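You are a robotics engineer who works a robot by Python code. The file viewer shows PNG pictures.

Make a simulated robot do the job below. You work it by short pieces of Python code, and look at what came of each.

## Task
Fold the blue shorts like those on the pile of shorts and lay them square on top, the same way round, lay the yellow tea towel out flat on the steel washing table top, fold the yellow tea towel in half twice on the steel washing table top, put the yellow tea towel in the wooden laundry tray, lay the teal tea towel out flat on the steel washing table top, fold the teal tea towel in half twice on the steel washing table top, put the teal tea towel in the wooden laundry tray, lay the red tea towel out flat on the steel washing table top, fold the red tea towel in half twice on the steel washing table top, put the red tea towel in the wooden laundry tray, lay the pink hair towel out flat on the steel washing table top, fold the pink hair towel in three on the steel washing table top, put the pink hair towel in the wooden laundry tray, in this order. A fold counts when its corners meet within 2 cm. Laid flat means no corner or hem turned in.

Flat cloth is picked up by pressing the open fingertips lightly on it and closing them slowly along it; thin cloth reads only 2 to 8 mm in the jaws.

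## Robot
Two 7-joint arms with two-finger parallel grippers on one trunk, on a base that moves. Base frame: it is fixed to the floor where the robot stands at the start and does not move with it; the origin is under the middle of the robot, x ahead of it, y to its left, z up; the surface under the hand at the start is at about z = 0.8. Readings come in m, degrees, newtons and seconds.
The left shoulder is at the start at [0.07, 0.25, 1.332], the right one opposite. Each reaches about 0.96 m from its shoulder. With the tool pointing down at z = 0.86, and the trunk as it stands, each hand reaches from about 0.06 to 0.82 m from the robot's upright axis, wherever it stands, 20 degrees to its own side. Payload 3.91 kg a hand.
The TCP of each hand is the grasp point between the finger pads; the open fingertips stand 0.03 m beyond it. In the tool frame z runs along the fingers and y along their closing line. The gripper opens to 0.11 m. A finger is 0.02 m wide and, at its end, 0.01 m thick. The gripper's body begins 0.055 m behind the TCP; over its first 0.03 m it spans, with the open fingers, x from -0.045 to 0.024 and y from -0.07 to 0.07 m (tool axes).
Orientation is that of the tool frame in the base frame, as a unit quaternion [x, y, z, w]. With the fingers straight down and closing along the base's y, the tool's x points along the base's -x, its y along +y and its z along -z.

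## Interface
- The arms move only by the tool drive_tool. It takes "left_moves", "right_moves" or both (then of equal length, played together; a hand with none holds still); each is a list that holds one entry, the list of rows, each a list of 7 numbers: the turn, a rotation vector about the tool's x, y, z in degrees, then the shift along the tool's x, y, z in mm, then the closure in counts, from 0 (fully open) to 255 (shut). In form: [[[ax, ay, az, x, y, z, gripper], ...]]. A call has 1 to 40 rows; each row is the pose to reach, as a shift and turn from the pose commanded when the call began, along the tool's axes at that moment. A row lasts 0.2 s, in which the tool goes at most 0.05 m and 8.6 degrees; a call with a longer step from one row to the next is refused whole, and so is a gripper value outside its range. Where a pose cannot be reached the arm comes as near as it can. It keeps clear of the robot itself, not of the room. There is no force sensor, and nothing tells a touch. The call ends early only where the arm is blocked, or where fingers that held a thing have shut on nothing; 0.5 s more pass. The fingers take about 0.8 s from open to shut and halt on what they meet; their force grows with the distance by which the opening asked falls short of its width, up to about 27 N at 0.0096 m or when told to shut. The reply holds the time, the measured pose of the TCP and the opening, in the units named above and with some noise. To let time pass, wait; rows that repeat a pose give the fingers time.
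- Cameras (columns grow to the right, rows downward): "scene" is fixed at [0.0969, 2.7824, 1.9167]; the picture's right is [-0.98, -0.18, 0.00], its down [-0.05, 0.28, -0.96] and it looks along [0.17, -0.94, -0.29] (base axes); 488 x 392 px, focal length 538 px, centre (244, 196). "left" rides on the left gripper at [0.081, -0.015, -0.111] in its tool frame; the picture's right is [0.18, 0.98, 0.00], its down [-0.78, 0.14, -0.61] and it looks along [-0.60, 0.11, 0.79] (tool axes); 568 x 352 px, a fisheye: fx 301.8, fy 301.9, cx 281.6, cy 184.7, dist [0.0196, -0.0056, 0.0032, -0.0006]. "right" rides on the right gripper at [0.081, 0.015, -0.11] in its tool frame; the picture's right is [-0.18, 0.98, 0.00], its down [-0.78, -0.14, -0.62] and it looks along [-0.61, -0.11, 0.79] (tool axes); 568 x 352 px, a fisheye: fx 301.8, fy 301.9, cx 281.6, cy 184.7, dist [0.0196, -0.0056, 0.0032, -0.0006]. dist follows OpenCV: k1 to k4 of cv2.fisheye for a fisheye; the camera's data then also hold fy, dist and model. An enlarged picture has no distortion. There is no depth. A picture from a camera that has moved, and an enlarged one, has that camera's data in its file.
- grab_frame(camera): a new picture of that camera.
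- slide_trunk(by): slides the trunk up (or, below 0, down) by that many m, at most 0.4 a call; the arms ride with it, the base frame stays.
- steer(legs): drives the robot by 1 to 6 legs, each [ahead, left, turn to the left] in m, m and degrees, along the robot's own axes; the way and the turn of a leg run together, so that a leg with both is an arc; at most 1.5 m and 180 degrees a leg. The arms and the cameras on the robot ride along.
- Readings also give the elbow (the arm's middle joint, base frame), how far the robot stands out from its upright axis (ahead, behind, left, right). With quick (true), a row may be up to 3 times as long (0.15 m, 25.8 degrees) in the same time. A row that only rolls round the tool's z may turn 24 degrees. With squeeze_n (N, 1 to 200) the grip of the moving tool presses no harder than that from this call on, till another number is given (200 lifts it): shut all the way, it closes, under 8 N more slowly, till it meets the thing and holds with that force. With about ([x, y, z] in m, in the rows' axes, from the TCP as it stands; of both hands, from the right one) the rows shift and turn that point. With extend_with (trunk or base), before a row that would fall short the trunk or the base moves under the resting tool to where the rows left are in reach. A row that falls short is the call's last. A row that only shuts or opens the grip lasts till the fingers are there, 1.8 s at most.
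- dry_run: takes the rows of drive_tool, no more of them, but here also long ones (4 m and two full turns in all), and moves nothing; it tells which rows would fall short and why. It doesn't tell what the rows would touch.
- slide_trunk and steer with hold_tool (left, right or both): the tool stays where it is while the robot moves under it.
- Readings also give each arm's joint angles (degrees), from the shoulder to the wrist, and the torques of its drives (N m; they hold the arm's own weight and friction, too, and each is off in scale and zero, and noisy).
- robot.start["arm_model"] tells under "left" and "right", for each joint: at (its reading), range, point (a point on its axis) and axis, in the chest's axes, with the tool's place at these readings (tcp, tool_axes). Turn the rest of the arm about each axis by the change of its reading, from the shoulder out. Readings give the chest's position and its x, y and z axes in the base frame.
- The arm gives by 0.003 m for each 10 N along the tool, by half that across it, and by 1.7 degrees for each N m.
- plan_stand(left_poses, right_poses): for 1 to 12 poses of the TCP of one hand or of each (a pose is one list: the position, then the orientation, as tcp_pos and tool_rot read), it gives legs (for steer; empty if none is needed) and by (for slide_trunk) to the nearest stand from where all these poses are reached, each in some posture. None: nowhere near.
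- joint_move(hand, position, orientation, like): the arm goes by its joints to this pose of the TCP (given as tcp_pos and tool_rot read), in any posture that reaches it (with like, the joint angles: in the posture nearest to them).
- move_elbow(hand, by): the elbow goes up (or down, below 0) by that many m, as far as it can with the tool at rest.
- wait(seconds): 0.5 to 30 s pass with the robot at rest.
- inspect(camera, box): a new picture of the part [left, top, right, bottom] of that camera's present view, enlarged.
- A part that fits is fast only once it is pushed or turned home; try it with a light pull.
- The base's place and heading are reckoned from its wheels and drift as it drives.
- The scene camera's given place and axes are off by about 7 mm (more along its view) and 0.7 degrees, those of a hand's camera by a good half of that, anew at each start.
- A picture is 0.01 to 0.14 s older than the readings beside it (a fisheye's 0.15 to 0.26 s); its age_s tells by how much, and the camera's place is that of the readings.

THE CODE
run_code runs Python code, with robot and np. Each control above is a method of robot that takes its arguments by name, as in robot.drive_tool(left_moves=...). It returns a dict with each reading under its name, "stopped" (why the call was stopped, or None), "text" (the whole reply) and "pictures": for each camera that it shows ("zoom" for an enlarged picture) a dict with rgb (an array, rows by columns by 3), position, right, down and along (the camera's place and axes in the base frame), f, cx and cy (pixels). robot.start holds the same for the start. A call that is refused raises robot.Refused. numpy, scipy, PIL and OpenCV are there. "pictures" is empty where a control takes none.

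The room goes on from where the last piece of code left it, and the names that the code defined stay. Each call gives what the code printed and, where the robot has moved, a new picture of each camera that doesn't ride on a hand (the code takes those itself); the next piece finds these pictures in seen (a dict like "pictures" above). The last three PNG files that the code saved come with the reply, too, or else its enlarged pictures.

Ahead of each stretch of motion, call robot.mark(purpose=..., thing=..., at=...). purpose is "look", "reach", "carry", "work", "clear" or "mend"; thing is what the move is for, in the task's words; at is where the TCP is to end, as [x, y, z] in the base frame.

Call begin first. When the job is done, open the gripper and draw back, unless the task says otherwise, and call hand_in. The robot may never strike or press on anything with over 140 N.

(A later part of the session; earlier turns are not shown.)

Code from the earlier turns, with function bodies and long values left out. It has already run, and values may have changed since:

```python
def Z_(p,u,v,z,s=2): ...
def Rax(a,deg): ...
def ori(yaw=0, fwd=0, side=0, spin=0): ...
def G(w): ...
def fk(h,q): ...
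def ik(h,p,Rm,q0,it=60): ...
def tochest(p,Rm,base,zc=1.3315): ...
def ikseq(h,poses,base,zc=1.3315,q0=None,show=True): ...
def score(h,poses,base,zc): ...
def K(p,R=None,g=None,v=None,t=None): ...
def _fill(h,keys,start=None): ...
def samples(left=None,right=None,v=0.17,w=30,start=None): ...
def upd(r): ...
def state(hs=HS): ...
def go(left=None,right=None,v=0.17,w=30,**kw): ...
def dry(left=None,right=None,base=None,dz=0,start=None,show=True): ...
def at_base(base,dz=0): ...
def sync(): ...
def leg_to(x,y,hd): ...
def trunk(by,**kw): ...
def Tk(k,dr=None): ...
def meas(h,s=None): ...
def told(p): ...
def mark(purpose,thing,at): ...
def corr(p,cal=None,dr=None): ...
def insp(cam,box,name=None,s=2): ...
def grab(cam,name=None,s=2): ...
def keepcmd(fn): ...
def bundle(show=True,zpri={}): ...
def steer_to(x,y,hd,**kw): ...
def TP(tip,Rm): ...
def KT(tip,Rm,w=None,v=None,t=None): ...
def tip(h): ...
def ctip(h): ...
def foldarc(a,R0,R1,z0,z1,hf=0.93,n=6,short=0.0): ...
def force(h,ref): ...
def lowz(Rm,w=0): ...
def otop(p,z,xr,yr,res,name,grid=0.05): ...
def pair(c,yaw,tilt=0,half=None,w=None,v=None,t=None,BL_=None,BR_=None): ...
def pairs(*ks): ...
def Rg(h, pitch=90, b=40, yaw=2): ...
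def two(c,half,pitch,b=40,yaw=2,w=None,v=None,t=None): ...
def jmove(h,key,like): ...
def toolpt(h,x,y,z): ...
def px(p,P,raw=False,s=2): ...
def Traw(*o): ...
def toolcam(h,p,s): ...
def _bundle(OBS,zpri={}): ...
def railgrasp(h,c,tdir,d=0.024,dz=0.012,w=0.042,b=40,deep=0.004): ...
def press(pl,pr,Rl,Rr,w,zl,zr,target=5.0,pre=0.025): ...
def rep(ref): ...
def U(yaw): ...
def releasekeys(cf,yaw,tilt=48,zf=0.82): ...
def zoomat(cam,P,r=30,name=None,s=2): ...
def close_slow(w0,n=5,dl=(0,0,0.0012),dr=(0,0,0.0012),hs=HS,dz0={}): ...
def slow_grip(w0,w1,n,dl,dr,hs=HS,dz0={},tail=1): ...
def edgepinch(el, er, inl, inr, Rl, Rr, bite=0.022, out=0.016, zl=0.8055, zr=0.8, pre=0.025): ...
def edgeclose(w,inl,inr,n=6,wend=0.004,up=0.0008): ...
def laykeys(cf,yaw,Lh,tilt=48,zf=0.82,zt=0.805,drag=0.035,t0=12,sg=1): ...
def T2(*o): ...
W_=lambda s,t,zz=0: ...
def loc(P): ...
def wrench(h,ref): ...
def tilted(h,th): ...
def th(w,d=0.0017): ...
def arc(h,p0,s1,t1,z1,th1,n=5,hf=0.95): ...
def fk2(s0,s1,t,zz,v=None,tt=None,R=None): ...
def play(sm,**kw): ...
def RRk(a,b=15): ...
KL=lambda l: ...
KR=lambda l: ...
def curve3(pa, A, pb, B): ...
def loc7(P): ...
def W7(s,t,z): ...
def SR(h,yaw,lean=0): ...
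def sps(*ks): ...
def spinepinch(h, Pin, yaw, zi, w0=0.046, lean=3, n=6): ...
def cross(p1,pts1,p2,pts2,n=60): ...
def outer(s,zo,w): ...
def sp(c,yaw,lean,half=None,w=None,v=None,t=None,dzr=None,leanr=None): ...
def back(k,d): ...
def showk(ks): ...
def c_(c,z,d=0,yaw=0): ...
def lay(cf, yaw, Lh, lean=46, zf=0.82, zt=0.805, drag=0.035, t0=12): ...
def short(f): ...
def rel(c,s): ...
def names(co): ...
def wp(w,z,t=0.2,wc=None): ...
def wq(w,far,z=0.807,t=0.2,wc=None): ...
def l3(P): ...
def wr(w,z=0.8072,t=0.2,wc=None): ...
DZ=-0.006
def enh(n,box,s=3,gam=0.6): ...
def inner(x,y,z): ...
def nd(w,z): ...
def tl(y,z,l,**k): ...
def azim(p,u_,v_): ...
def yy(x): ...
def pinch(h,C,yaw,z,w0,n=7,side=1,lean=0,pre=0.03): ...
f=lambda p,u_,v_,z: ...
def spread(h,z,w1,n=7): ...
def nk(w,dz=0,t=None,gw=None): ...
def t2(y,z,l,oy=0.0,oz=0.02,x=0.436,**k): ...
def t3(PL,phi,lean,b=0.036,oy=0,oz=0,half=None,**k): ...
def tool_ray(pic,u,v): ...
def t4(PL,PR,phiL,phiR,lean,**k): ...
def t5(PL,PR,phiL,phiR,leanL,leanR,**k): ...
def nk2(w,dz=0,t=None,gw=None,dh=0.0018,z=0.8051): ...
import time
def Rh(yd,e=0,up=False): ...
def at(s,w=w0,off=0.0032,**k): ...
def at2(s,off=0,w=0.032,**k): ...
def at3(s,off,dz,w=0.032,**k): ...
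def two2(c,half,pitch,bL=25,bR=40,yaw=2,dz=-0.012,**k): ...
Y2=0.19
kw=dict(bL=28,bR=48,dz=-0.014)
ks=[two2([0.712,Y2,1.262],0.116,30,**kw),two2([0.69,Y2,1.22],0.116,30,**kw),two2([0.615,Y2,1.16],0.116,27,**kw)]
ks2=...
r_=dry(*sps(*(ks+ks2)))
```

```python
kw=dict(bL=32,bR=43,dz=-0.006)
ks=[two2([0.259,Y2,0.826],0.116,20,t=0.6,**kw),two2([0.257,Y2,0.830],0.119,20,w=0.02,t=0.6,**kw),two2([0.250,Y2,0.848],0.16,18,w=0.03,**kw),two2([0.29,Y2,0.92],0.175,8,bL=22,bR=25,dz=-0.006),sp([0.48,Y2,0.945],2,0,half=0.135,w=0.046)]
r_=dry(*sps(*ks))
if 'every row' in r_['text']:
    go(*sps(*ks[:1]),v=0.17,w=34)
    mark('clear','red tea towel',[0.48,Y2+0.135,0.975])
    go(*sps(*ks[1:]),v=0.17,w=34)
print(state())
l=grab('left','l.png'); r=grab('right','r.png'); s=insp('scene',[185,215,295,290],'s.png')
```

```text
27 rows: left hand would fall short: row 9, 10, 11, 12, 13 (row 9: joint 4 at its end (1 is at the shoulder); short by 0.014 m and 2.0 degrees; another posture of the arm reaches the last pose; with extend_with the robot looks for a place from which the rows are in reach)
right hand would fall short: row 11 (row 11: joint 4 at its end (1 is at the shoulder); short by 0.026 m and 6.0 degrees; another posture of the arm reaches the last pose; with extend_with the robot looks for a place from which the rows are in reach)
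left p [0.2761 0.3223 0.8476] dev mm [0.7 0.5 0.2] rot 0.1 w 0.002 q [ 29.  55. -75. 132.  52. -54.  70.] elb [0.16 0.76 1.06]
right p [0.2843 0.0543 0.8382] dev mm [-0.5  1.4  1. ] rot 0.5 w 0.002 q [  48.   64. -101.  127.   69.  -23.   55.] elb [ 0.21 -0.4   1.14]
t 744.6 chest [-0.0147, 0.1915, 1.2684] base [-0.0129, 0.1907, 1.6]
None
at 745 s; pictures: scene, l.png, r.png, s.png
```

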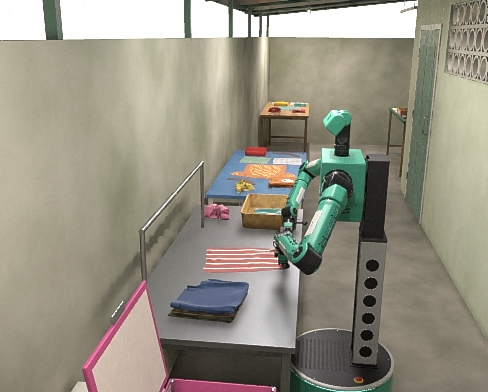

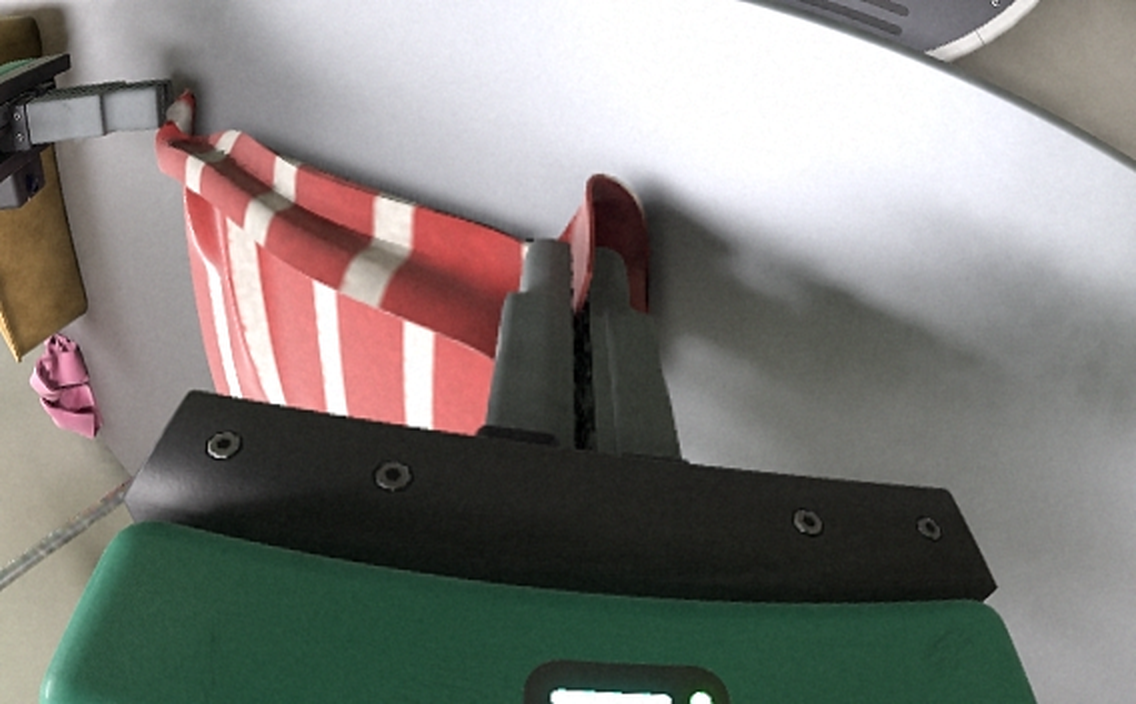

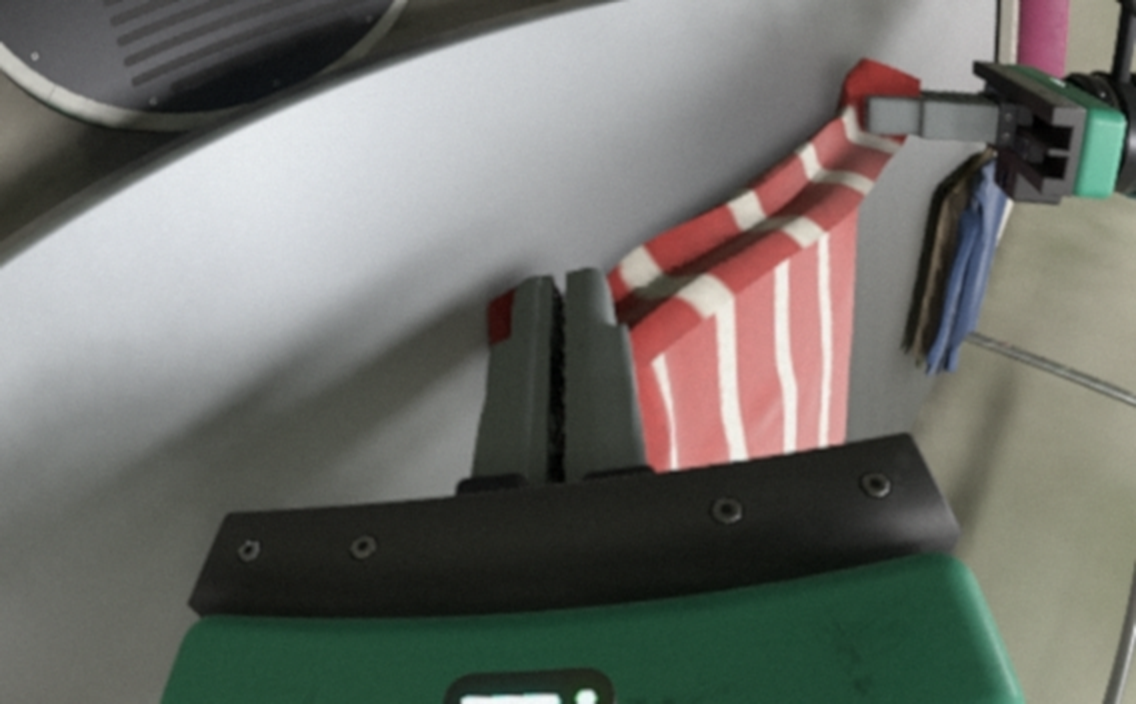

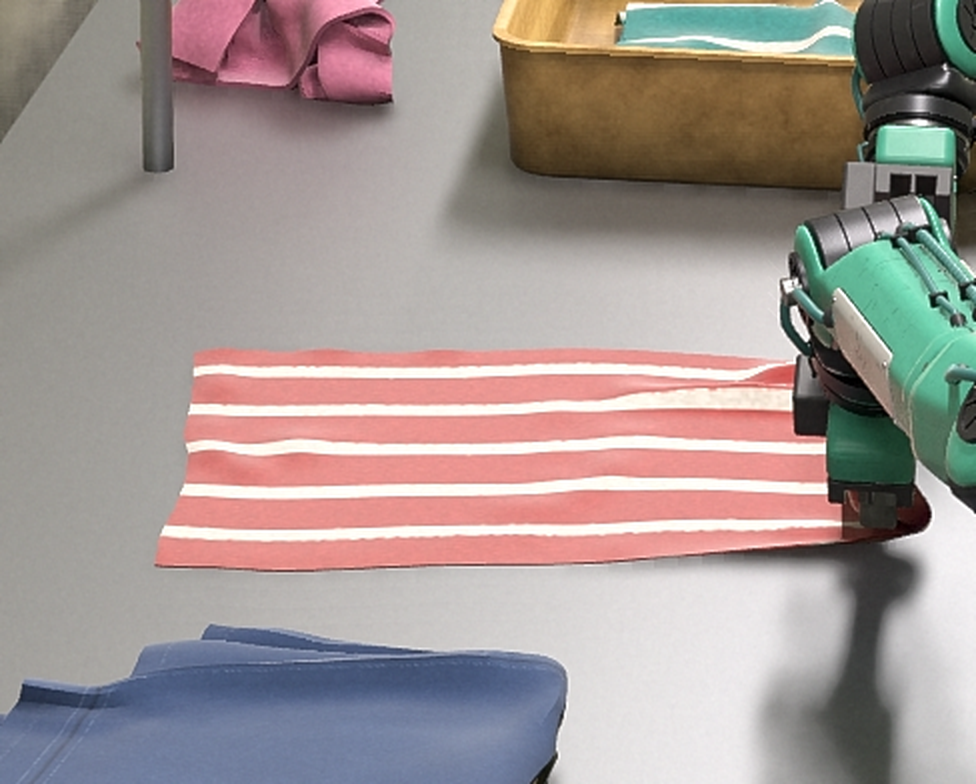

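```python
kw=dict(bL=38,bR=45,dz=-0.006)
ks=[two2([0.257,Y2,0.826],0.116,14,t=0.6,**kw),two2([0.255,Y2,0.830],0.119,14,w=0.02,t=0.6,**kw),two2([0.252,Y2,0.846],0.165,9,w=0.03,bL=42,bR=44,dz=-0.006),two2([0.30,Y2,0.91],0.175,0,bL=25,bR=25,dz=-0.006),sp([0.47,Y2,0.945],2,0,half=0.135,w=0.046)]
r_=dry(*sps(*ks))
if 'every row' in r_['text']:
    go(*sps(*ks[:1]),v=0.17,w=34)
    mark('clear','red tea towel',[0.47,Y2+0.135,0.975])
    go(*sps(*ks[1:]),v=0.17,w=34)
    print(state())
    l=grab('left','l.png'); r=grab('right','r.png'); s=insp('scene',[185,215,295,290],'s.png')
```

```text
27 rows: every row is in reach
left p [0.4666 0.3255 0.9747] dev mm [ 1.3  0.6 -0.3] rot 0.3 w 0.046 q [ 69.  36. -82. 113.  73. -93. -14.] elb [0.36 0.67 1.15]
right p [0.475  0.0557 0.9689] dev mm [ 0.3  0.6 -0.1] rot 0.3 w 0.046 q [ 81.  42. -96. 115.  78. -82. -16.] elb [ 0.37 -0.3   1.22]
t 751.7 chest [-0.0121, 0.1914, 1.2694] base [-0.0129, 0.1908, 1.6]
None
at 752 s; pictures: scene, l.png, r.png, s.png
```

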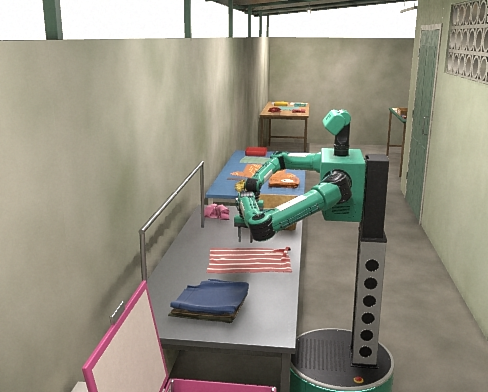

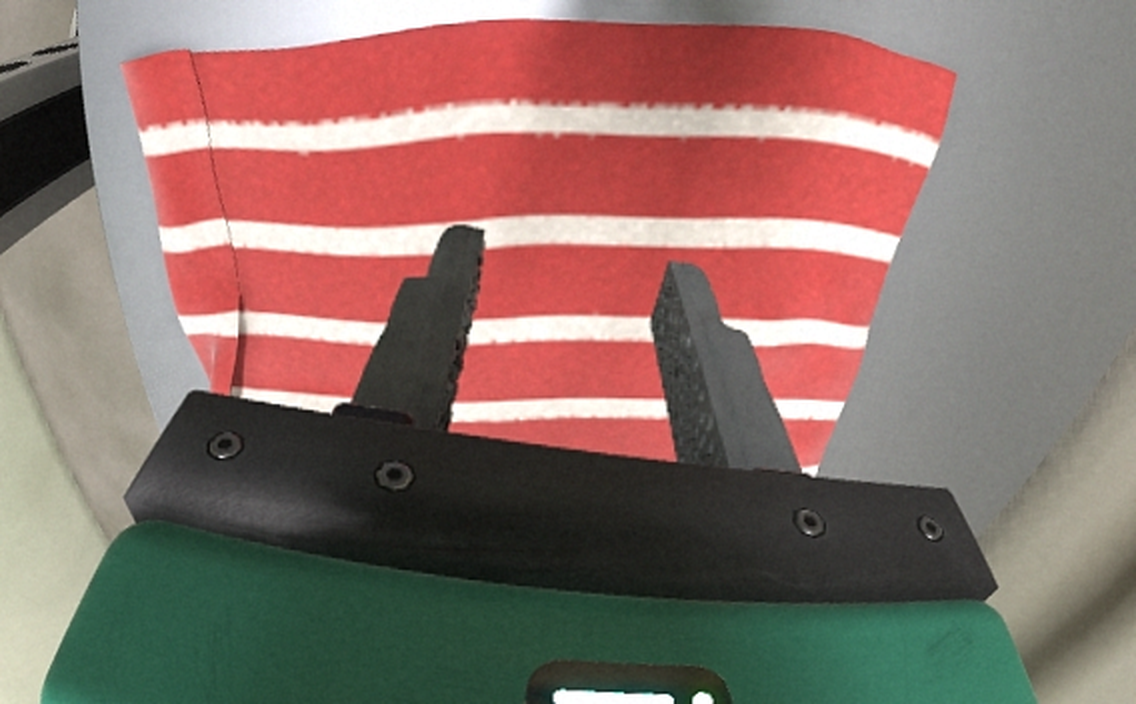

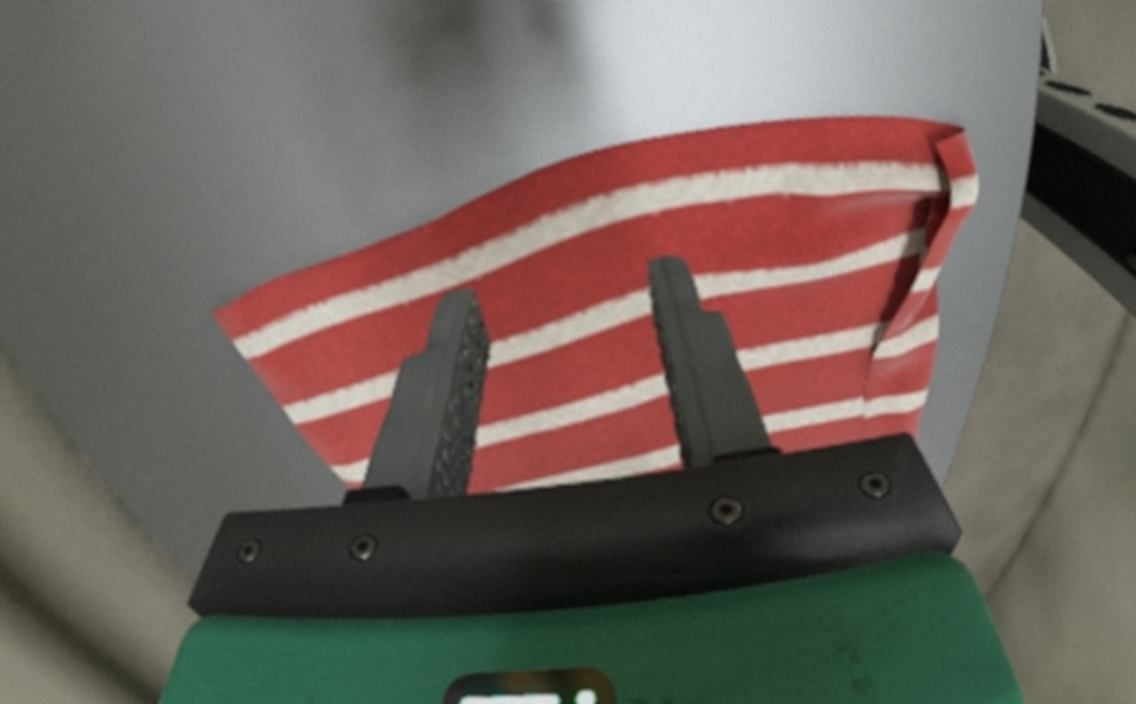

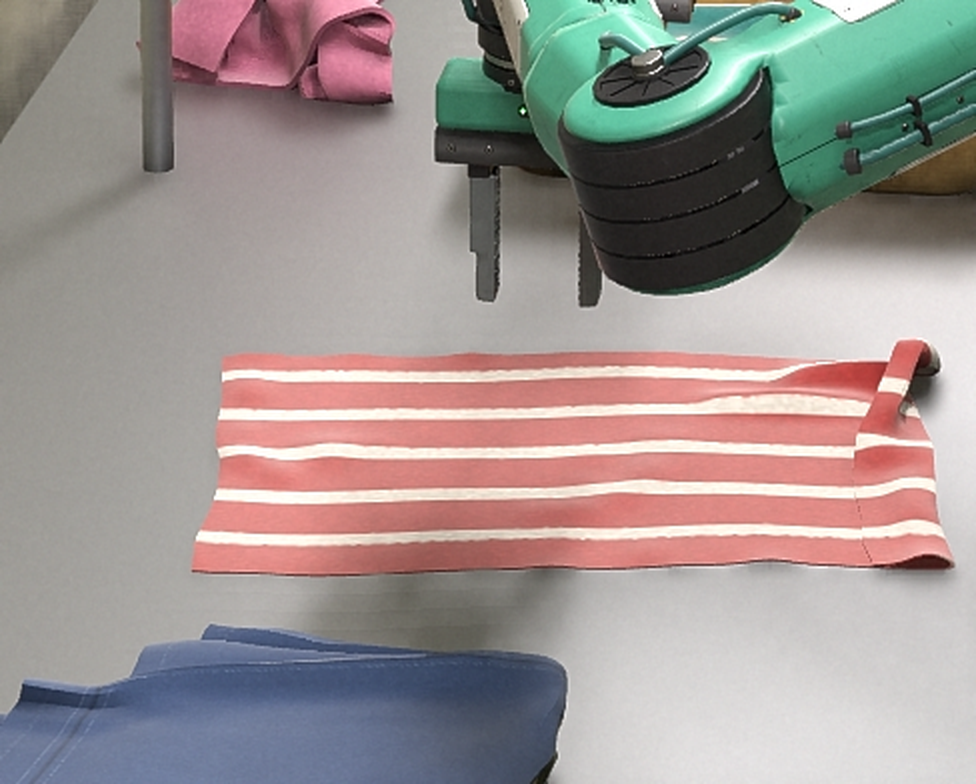

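```python
for nm,pic,p_ in [('FL',l,(956,73)),('L mid',l,(560,20)),('L2',l,(400,35)),('NL fold',l,(121,63)),('NL corner',l,(190,50)),('FR',r,(212,312)),('R mid',r,(560,162)),('R',r,(700,128)),('NR',r,(962,128))]: print(nm,np.round(Z_(pic,p_[0],p_[1],0.8065 if pic is l else 0.802),4))
otop(l,0.8065,(0.2,0.75),(0.0,0.40),0.0005,'o.png',0.05)
otop(r,0.8015,(0.2,0.75),(0.0,0.40),0.0005,'o2.png',0.05)
```

```text
FL [0.6448 0.4137 0.8065]
L mid [0.4512 0.3757 0.8065]
L2 [0.3826 0.3573 0.8065]
NL fold [0.2297 0.3354 0.8065]
NL corner [0.2744 0.3427 0.8065]
FR [0.7026 0.1106 0.802 ]
R mid [0.4794 0.0606 0.802 ]
R [0.4114 0.0513 0.802 ]
NR [0.2663 0.0557 0.802 ]
at 752 s; pictures: o.png, o2.png
```

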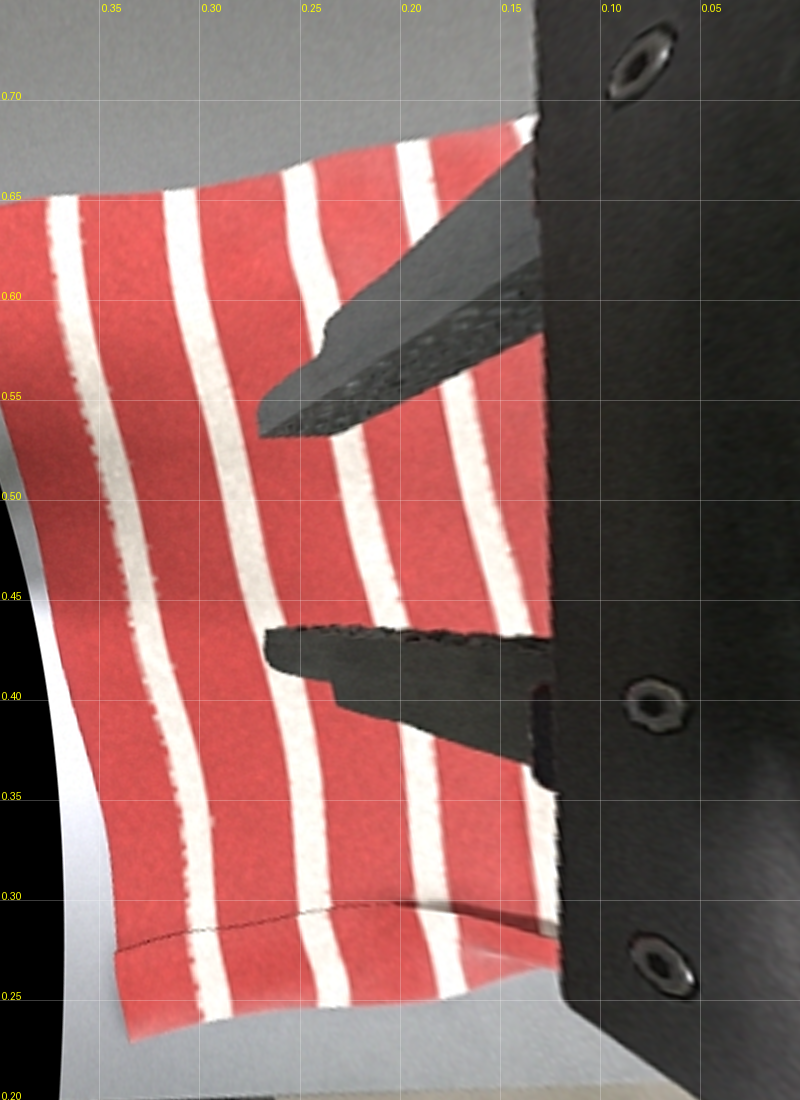

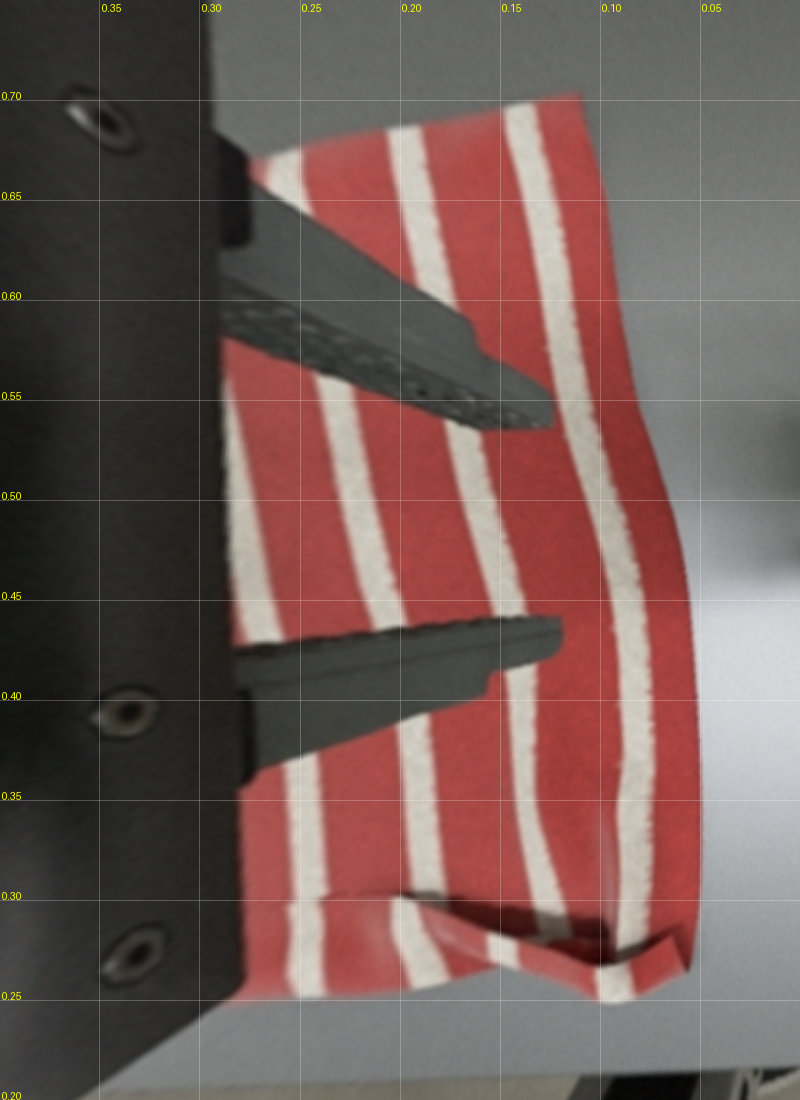

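```python
def fk(xl,xr,y,z,lL,lR,yaw=-88,**k):
    return KT([xl,y,z],SR('left',yaw,lL),**k),KT([xr,y-0.006,z-0.006],SR('right',yaw,lR),**k)
for Yc,le in [(0.17,-20),(0.17,-35),(0.26,-20),(0.26,-35)]:
    ks=[fk(0.53,0.35,Yc+0.135,0.85,20,0),fk(0.53,0.35,Yc+0.135,0.82,55,0),fk(0.53,0.35,Yc+0.08,0.92,40,10),fk(0.53,0.35,Yc-0.03,0.93,5,0),fk(0.53,0.35,Yc-0.135,0.825,le,le)]
    print(Yc,le); dry(*sps(*ks))
```

```text
0.17 -20
36 rows: left hand would fall short: row 36 (row 36: joint 2 at its end (1 is at the shoulder); short by 0.004 m and 1.0 degrees; the last pose is in reach with the trunk moved by -0.3 m; with extend_with the robot looks for a place from which the rows are in reach)
0.17 -35
38 rows: left hand would fall short: row 37, 38 (row 37: joint 2 at its end (1 is at the shoulder); short by 0.021 m and 5.0 degrees; no clear posture reaches the last pose from here; it does with the base 0.141 m ahead and -0.141 to the left and the trunk moved by 0.15; with extend_with the robot looks for a place from which the rows are in reach)
0.26 -20
36 rows: every row is in reach
0.26 -35
38 rows: every row is in reach
at 752 s; pictures: scene
```

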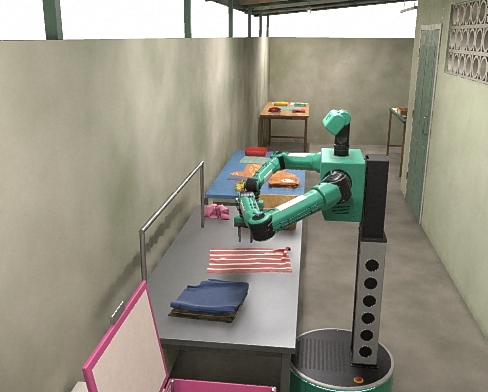

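```python
dL,cL=pinch('left',(0.4199,0.3424),12.5,0.8040,0.046,side=1)
dR,cR=pinch('right',(0.470,0.0836),11,0.7985,0.046,side=1)
mark('reach','red tea towel',[0.42,0.342,0.835])
go(dL,dR,v=0.15); print(state())
go(cL,cR); print(state())
l=grab('left','l.png'); r=grab('right','r.png')
```

```text
left p [0.4202 0.3434 0.836 ] dev mm [0.3 1.  2. ] rot 0.2 w 0.046 q [ 56.  38. -88. 111.  58. -82.  -5.] elb [0.31 0.68 1.09]
right p [0.4699 0.0841 0.8319] dev mm [-0.1  0.5  3.4] rot 0.1 w 0.046 q [  70.   34. -103.  104.   66.  -72.  -23.] elb [ 0.38 -0.26  1.15]
t 753.7 chest [-0.0138, 0.1918, 1.2694] base [-0.0129, 0.1908, 1.6]
None
left p [0.4449 0.3486 0.8363] dev mm [0.1 0.6 2.3] rot 0.2 w 0.0023 q [ 58.  38. -88. 108.  60. -81.  -8.] elb [0.32 0.68 1.09]
right p [0.4944 0.09   0.8322] dev mm [-0.6  1.6  3.7] rot 0.4 w 0.0027 q [  70.   32. -102.  100.   69.  -72.  -27.] elb [ 0.39 -0.25  1.15]
t 755.9 chest [-0.0141, 0.1918, 1.2692] base [-0.0129, 0.1908, 1.6]
None
at 756 s; pictures: scene, l.png, r.png
```

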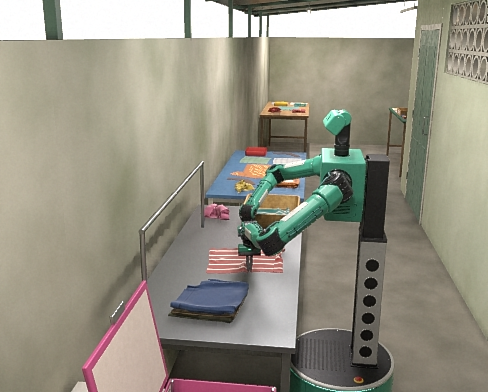

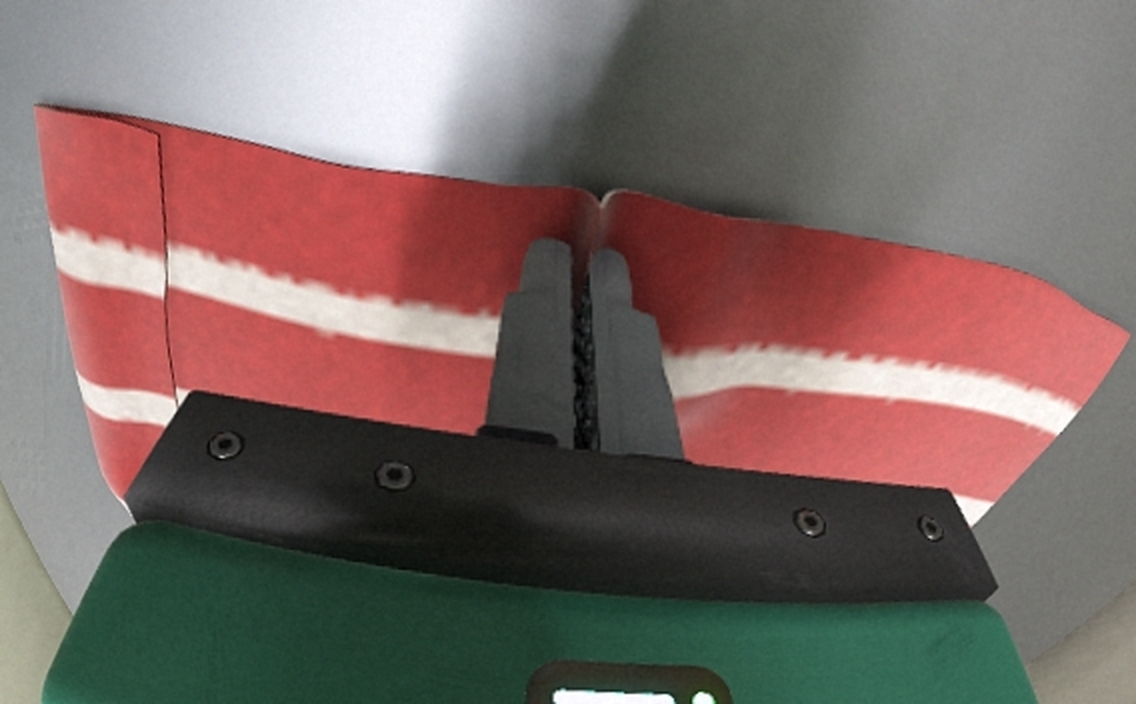

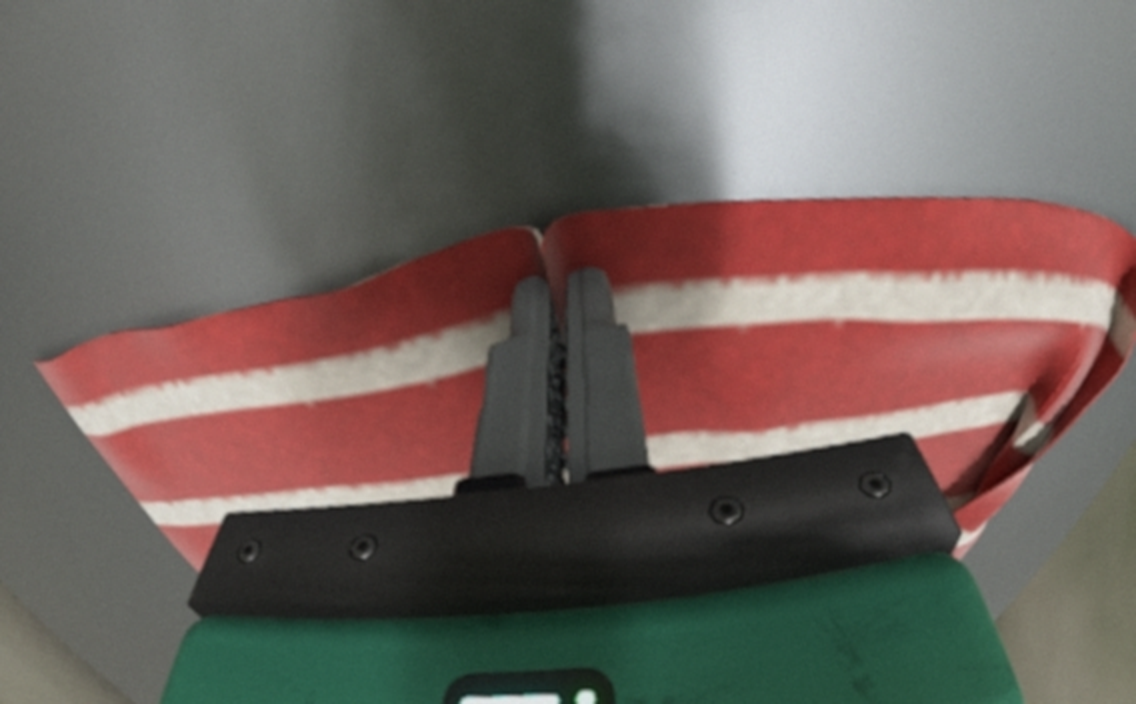

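```python
HF=0.1315; cf=(0.345,0.24)
LY=lay(cf,2,0.215)
ks=[sp([0.472,0.22,0.85],11,0,v=0.1),sp([0.52,0.232,0.98],6,4),sp([0.605,0.249,1.065],2,10)]
mark('work','red tea towel',[0.60,0.38,1.095])
go(*sps(*ks),v=0.18); print(state())
l=grab('left','l.png'); r=grab('right','r.png'); s=insp('scene',[190,185,290,285],'s.png')
```

```text
left p [0.5959 0.3807 1.0944] dev mm [ 0.7  0.5 -0.1] rot 0.2 w 0.0023 q [ 81.  37. -76.  99.  75. -95. -30.] elb [0.37 0.68 1.22]
right p [0.6047 0.1181 1.0891] dev mm [0.3 0.7 0.6] rot 0.3 w 0.0027 q [ 91.  30. -90.  96.  82. -87. -23.] elb [ 0.42 -0.23  1.28]
t 758.3 chest [-0.0115, 0.1921, 1.2688] base [-0.0129, 0.1907, 1.6]
None
at 761 s; pictures: scene, l.png, r.png, s.png
```

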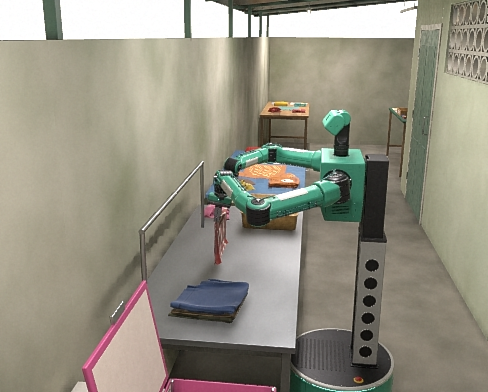

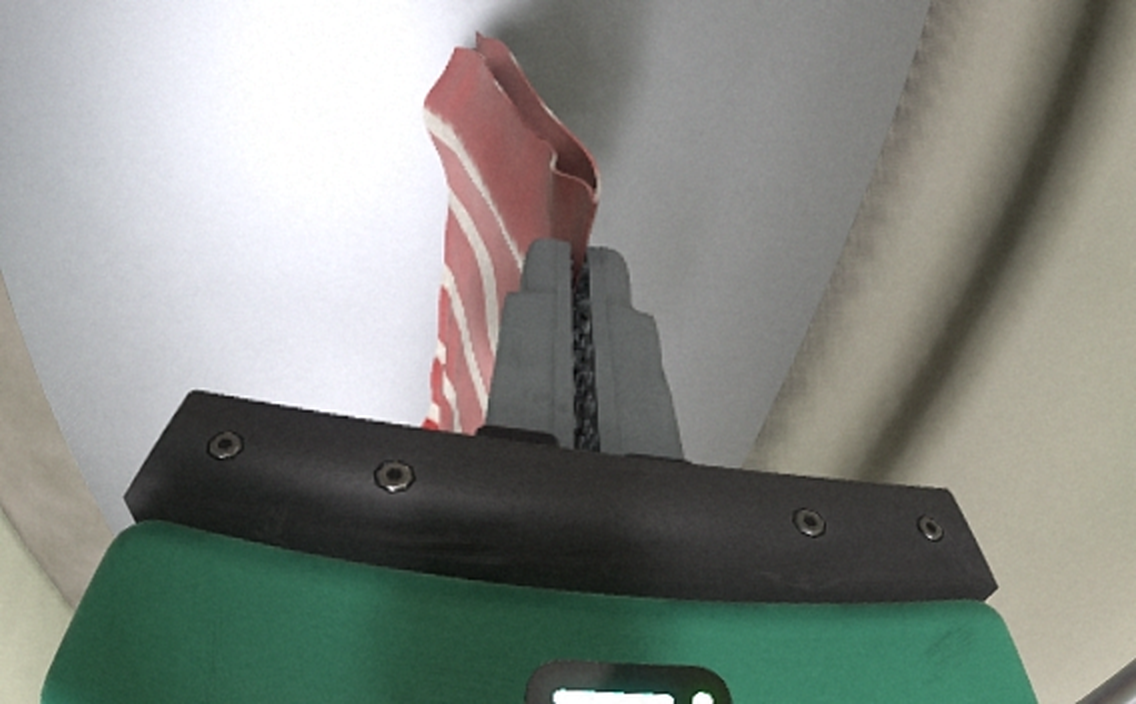

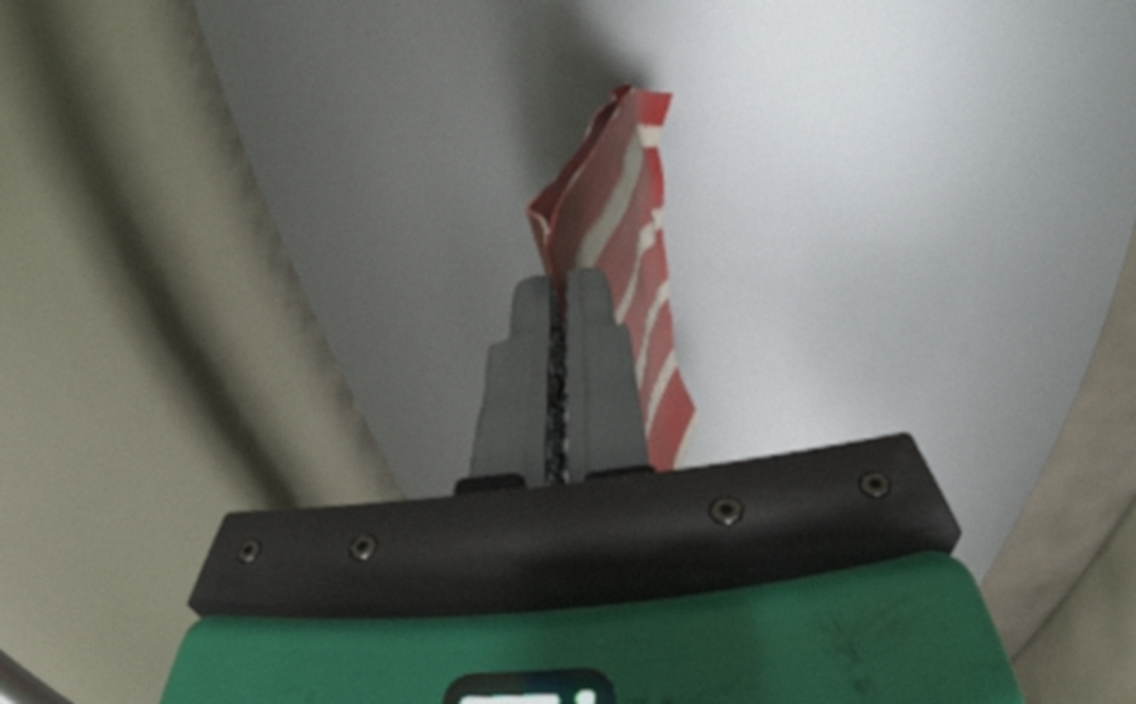

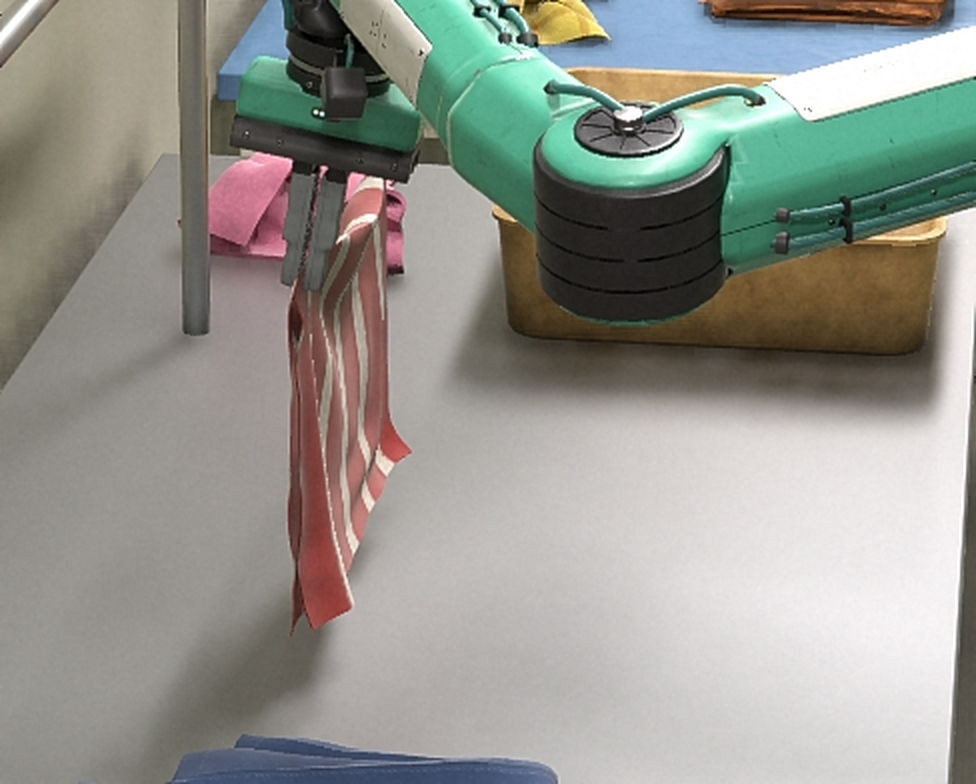

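```python
time.sleep(3)
sz=insp('scene',[208,222,244,258],'sz.png',2); rz=insp('right',[270,30,370,130],'rz.png',2); lz=insp('left',[195,5,315,125],'lz.png',2)
```

```text
at 762 s; pictures: sz.png, rz.png, lz.png
```

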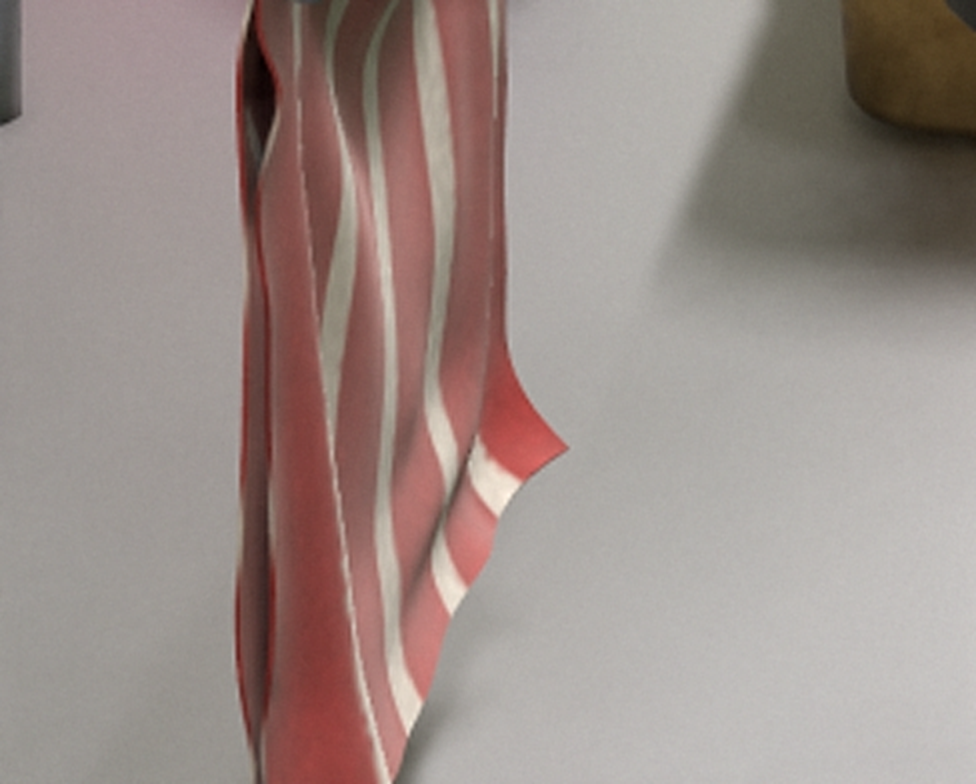

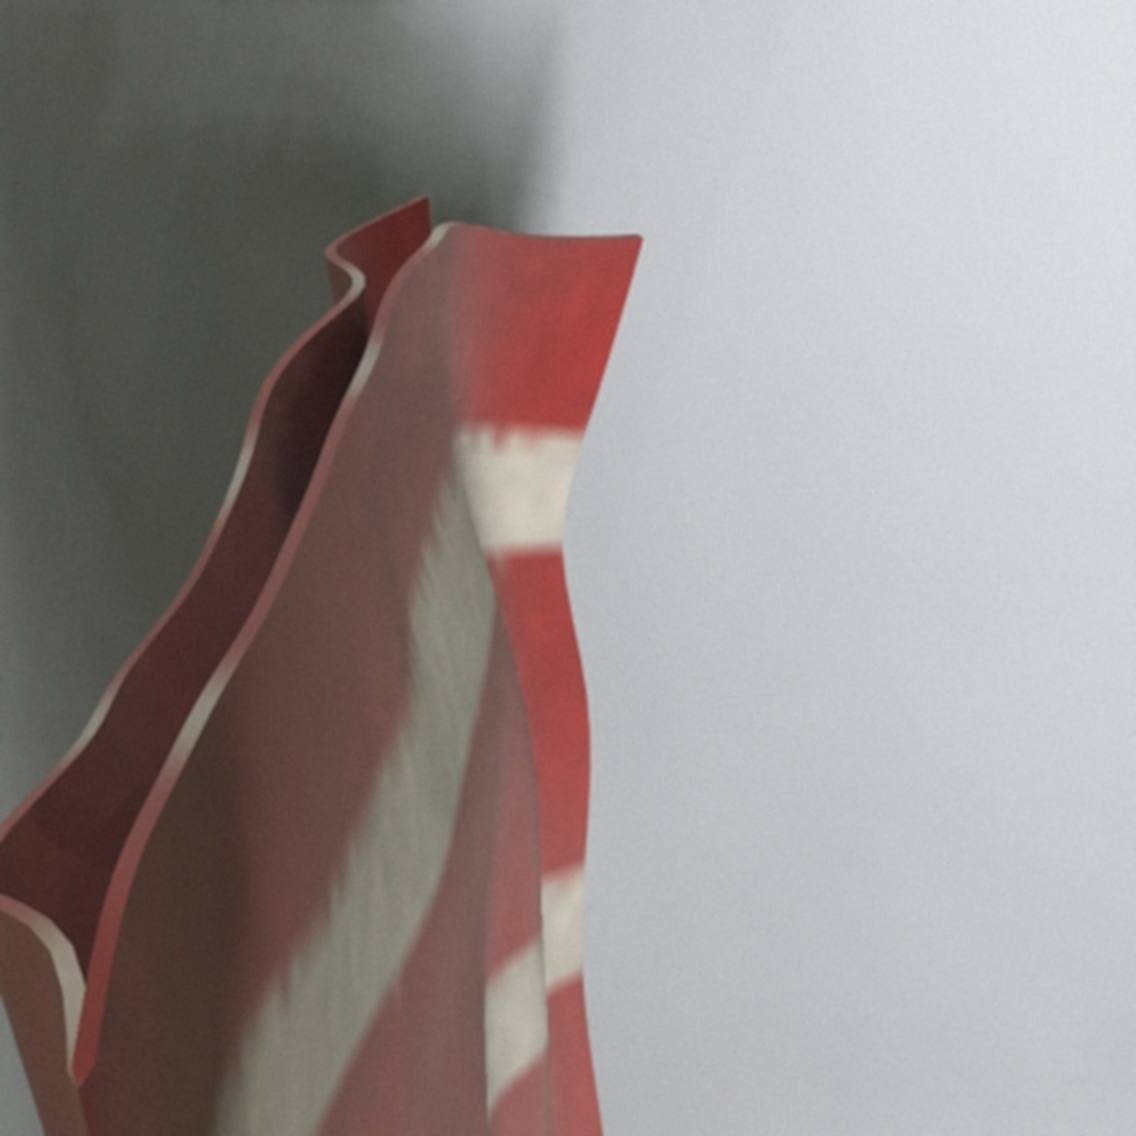

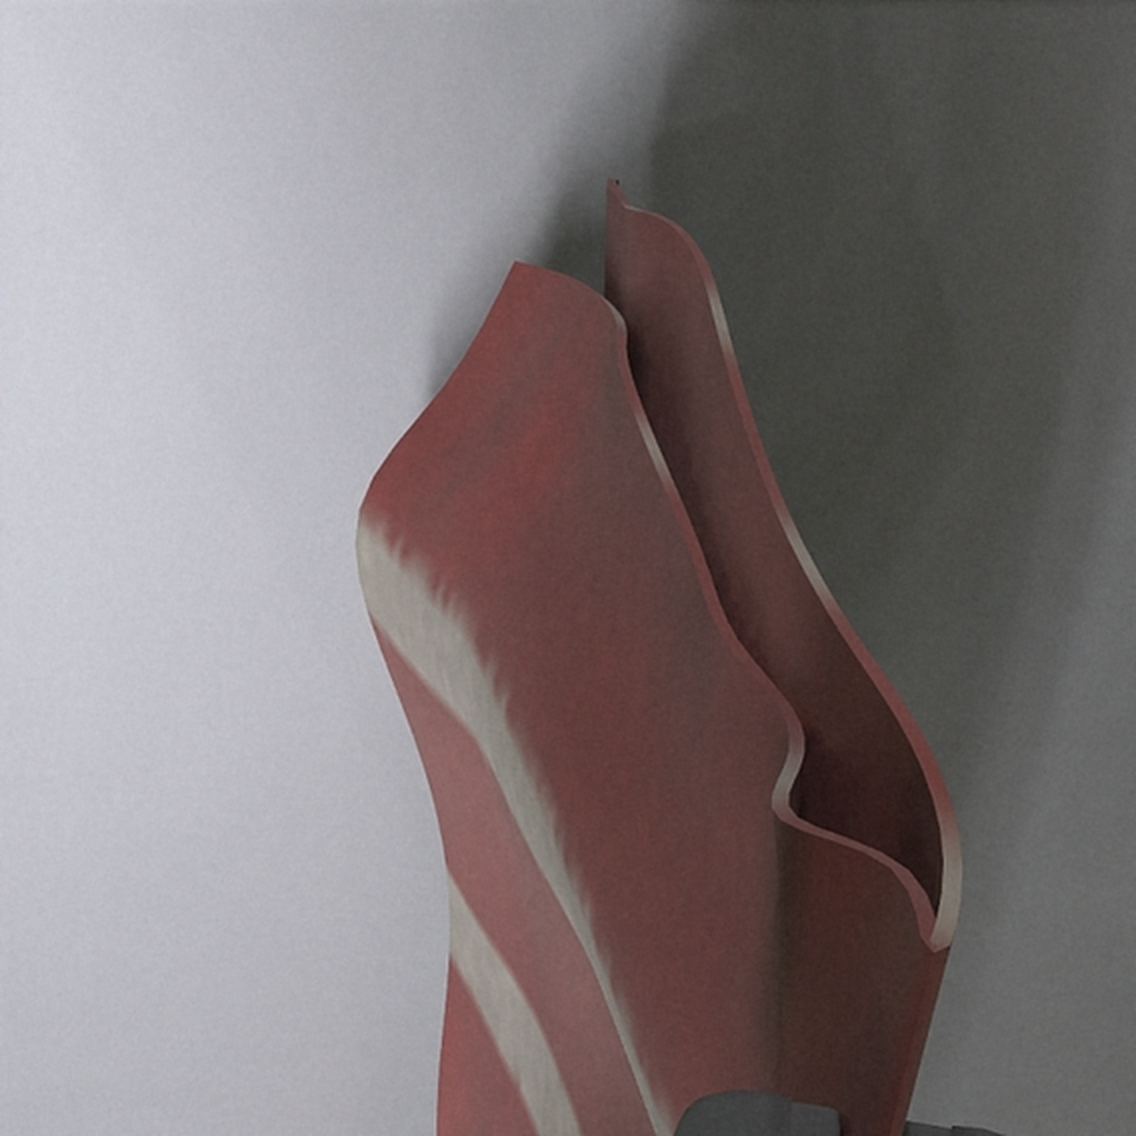

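```python
def spt(c,lean,tilt,yaw=2,**k):
    Rt=Rax(U(yaw),-tilt); c=np.array(c,float); d=Rt@U(yaw+90)*HF
    return KT(c+d,Rt@SR('left',yaw,lean),**k),KT(c-d+[0,0,DZ],Rt@SR('right',yaw,lean),**k)
def cx(x): return 0.24+(x-0.345)*0.035
ks=[spt([0.625,cx(0.625),1.065],12,13),spt([0.595,cx(0.595),1.038],15,13,v=0.09),spt([0.535,cx(0.535),0.998],22,11,v=0.11)]
print([ (k['p']+0.03*k['R'][:,2]).round(3) for k in ks[1]])
r_=dry(*sps(*ks))
if 'every row' in r_['text']: go(*sps(*ks),v=0.13)
print(state())
l=grab('left','l.png'); r=grab('right','r.png'); s=insp('scene',[195,215,265,285],'s.png')
```

```text
[array([0.591, 0.377, 1.008]), array([0.599, 0.121, 1.062])]
9 rows: every row is in reach
left p [0.5201 0.3813 1.0005] dev mm [1.  0.8 0.3] rot 0.2 w 0.0023 q [ 66.  49. -76. 119.  57. -76. -18.] elb [0.29 0.74 1.16]
right p [0.5276 0.1231 1.045 ] dev mm [-0.5  0.5  0.6] rot 0.3 w 0.0027 q [ 91.  28. -99. 114.  65. -91.  -5.] elb [ 0.43 -0.22  1.27]
t 764.5 chest [-0.0123, 0.1923, 1.269] base [-0.0129, 0.1907, 1.6]
None
at 765 s; pictures: scene, l.png, r.png, s.png
```

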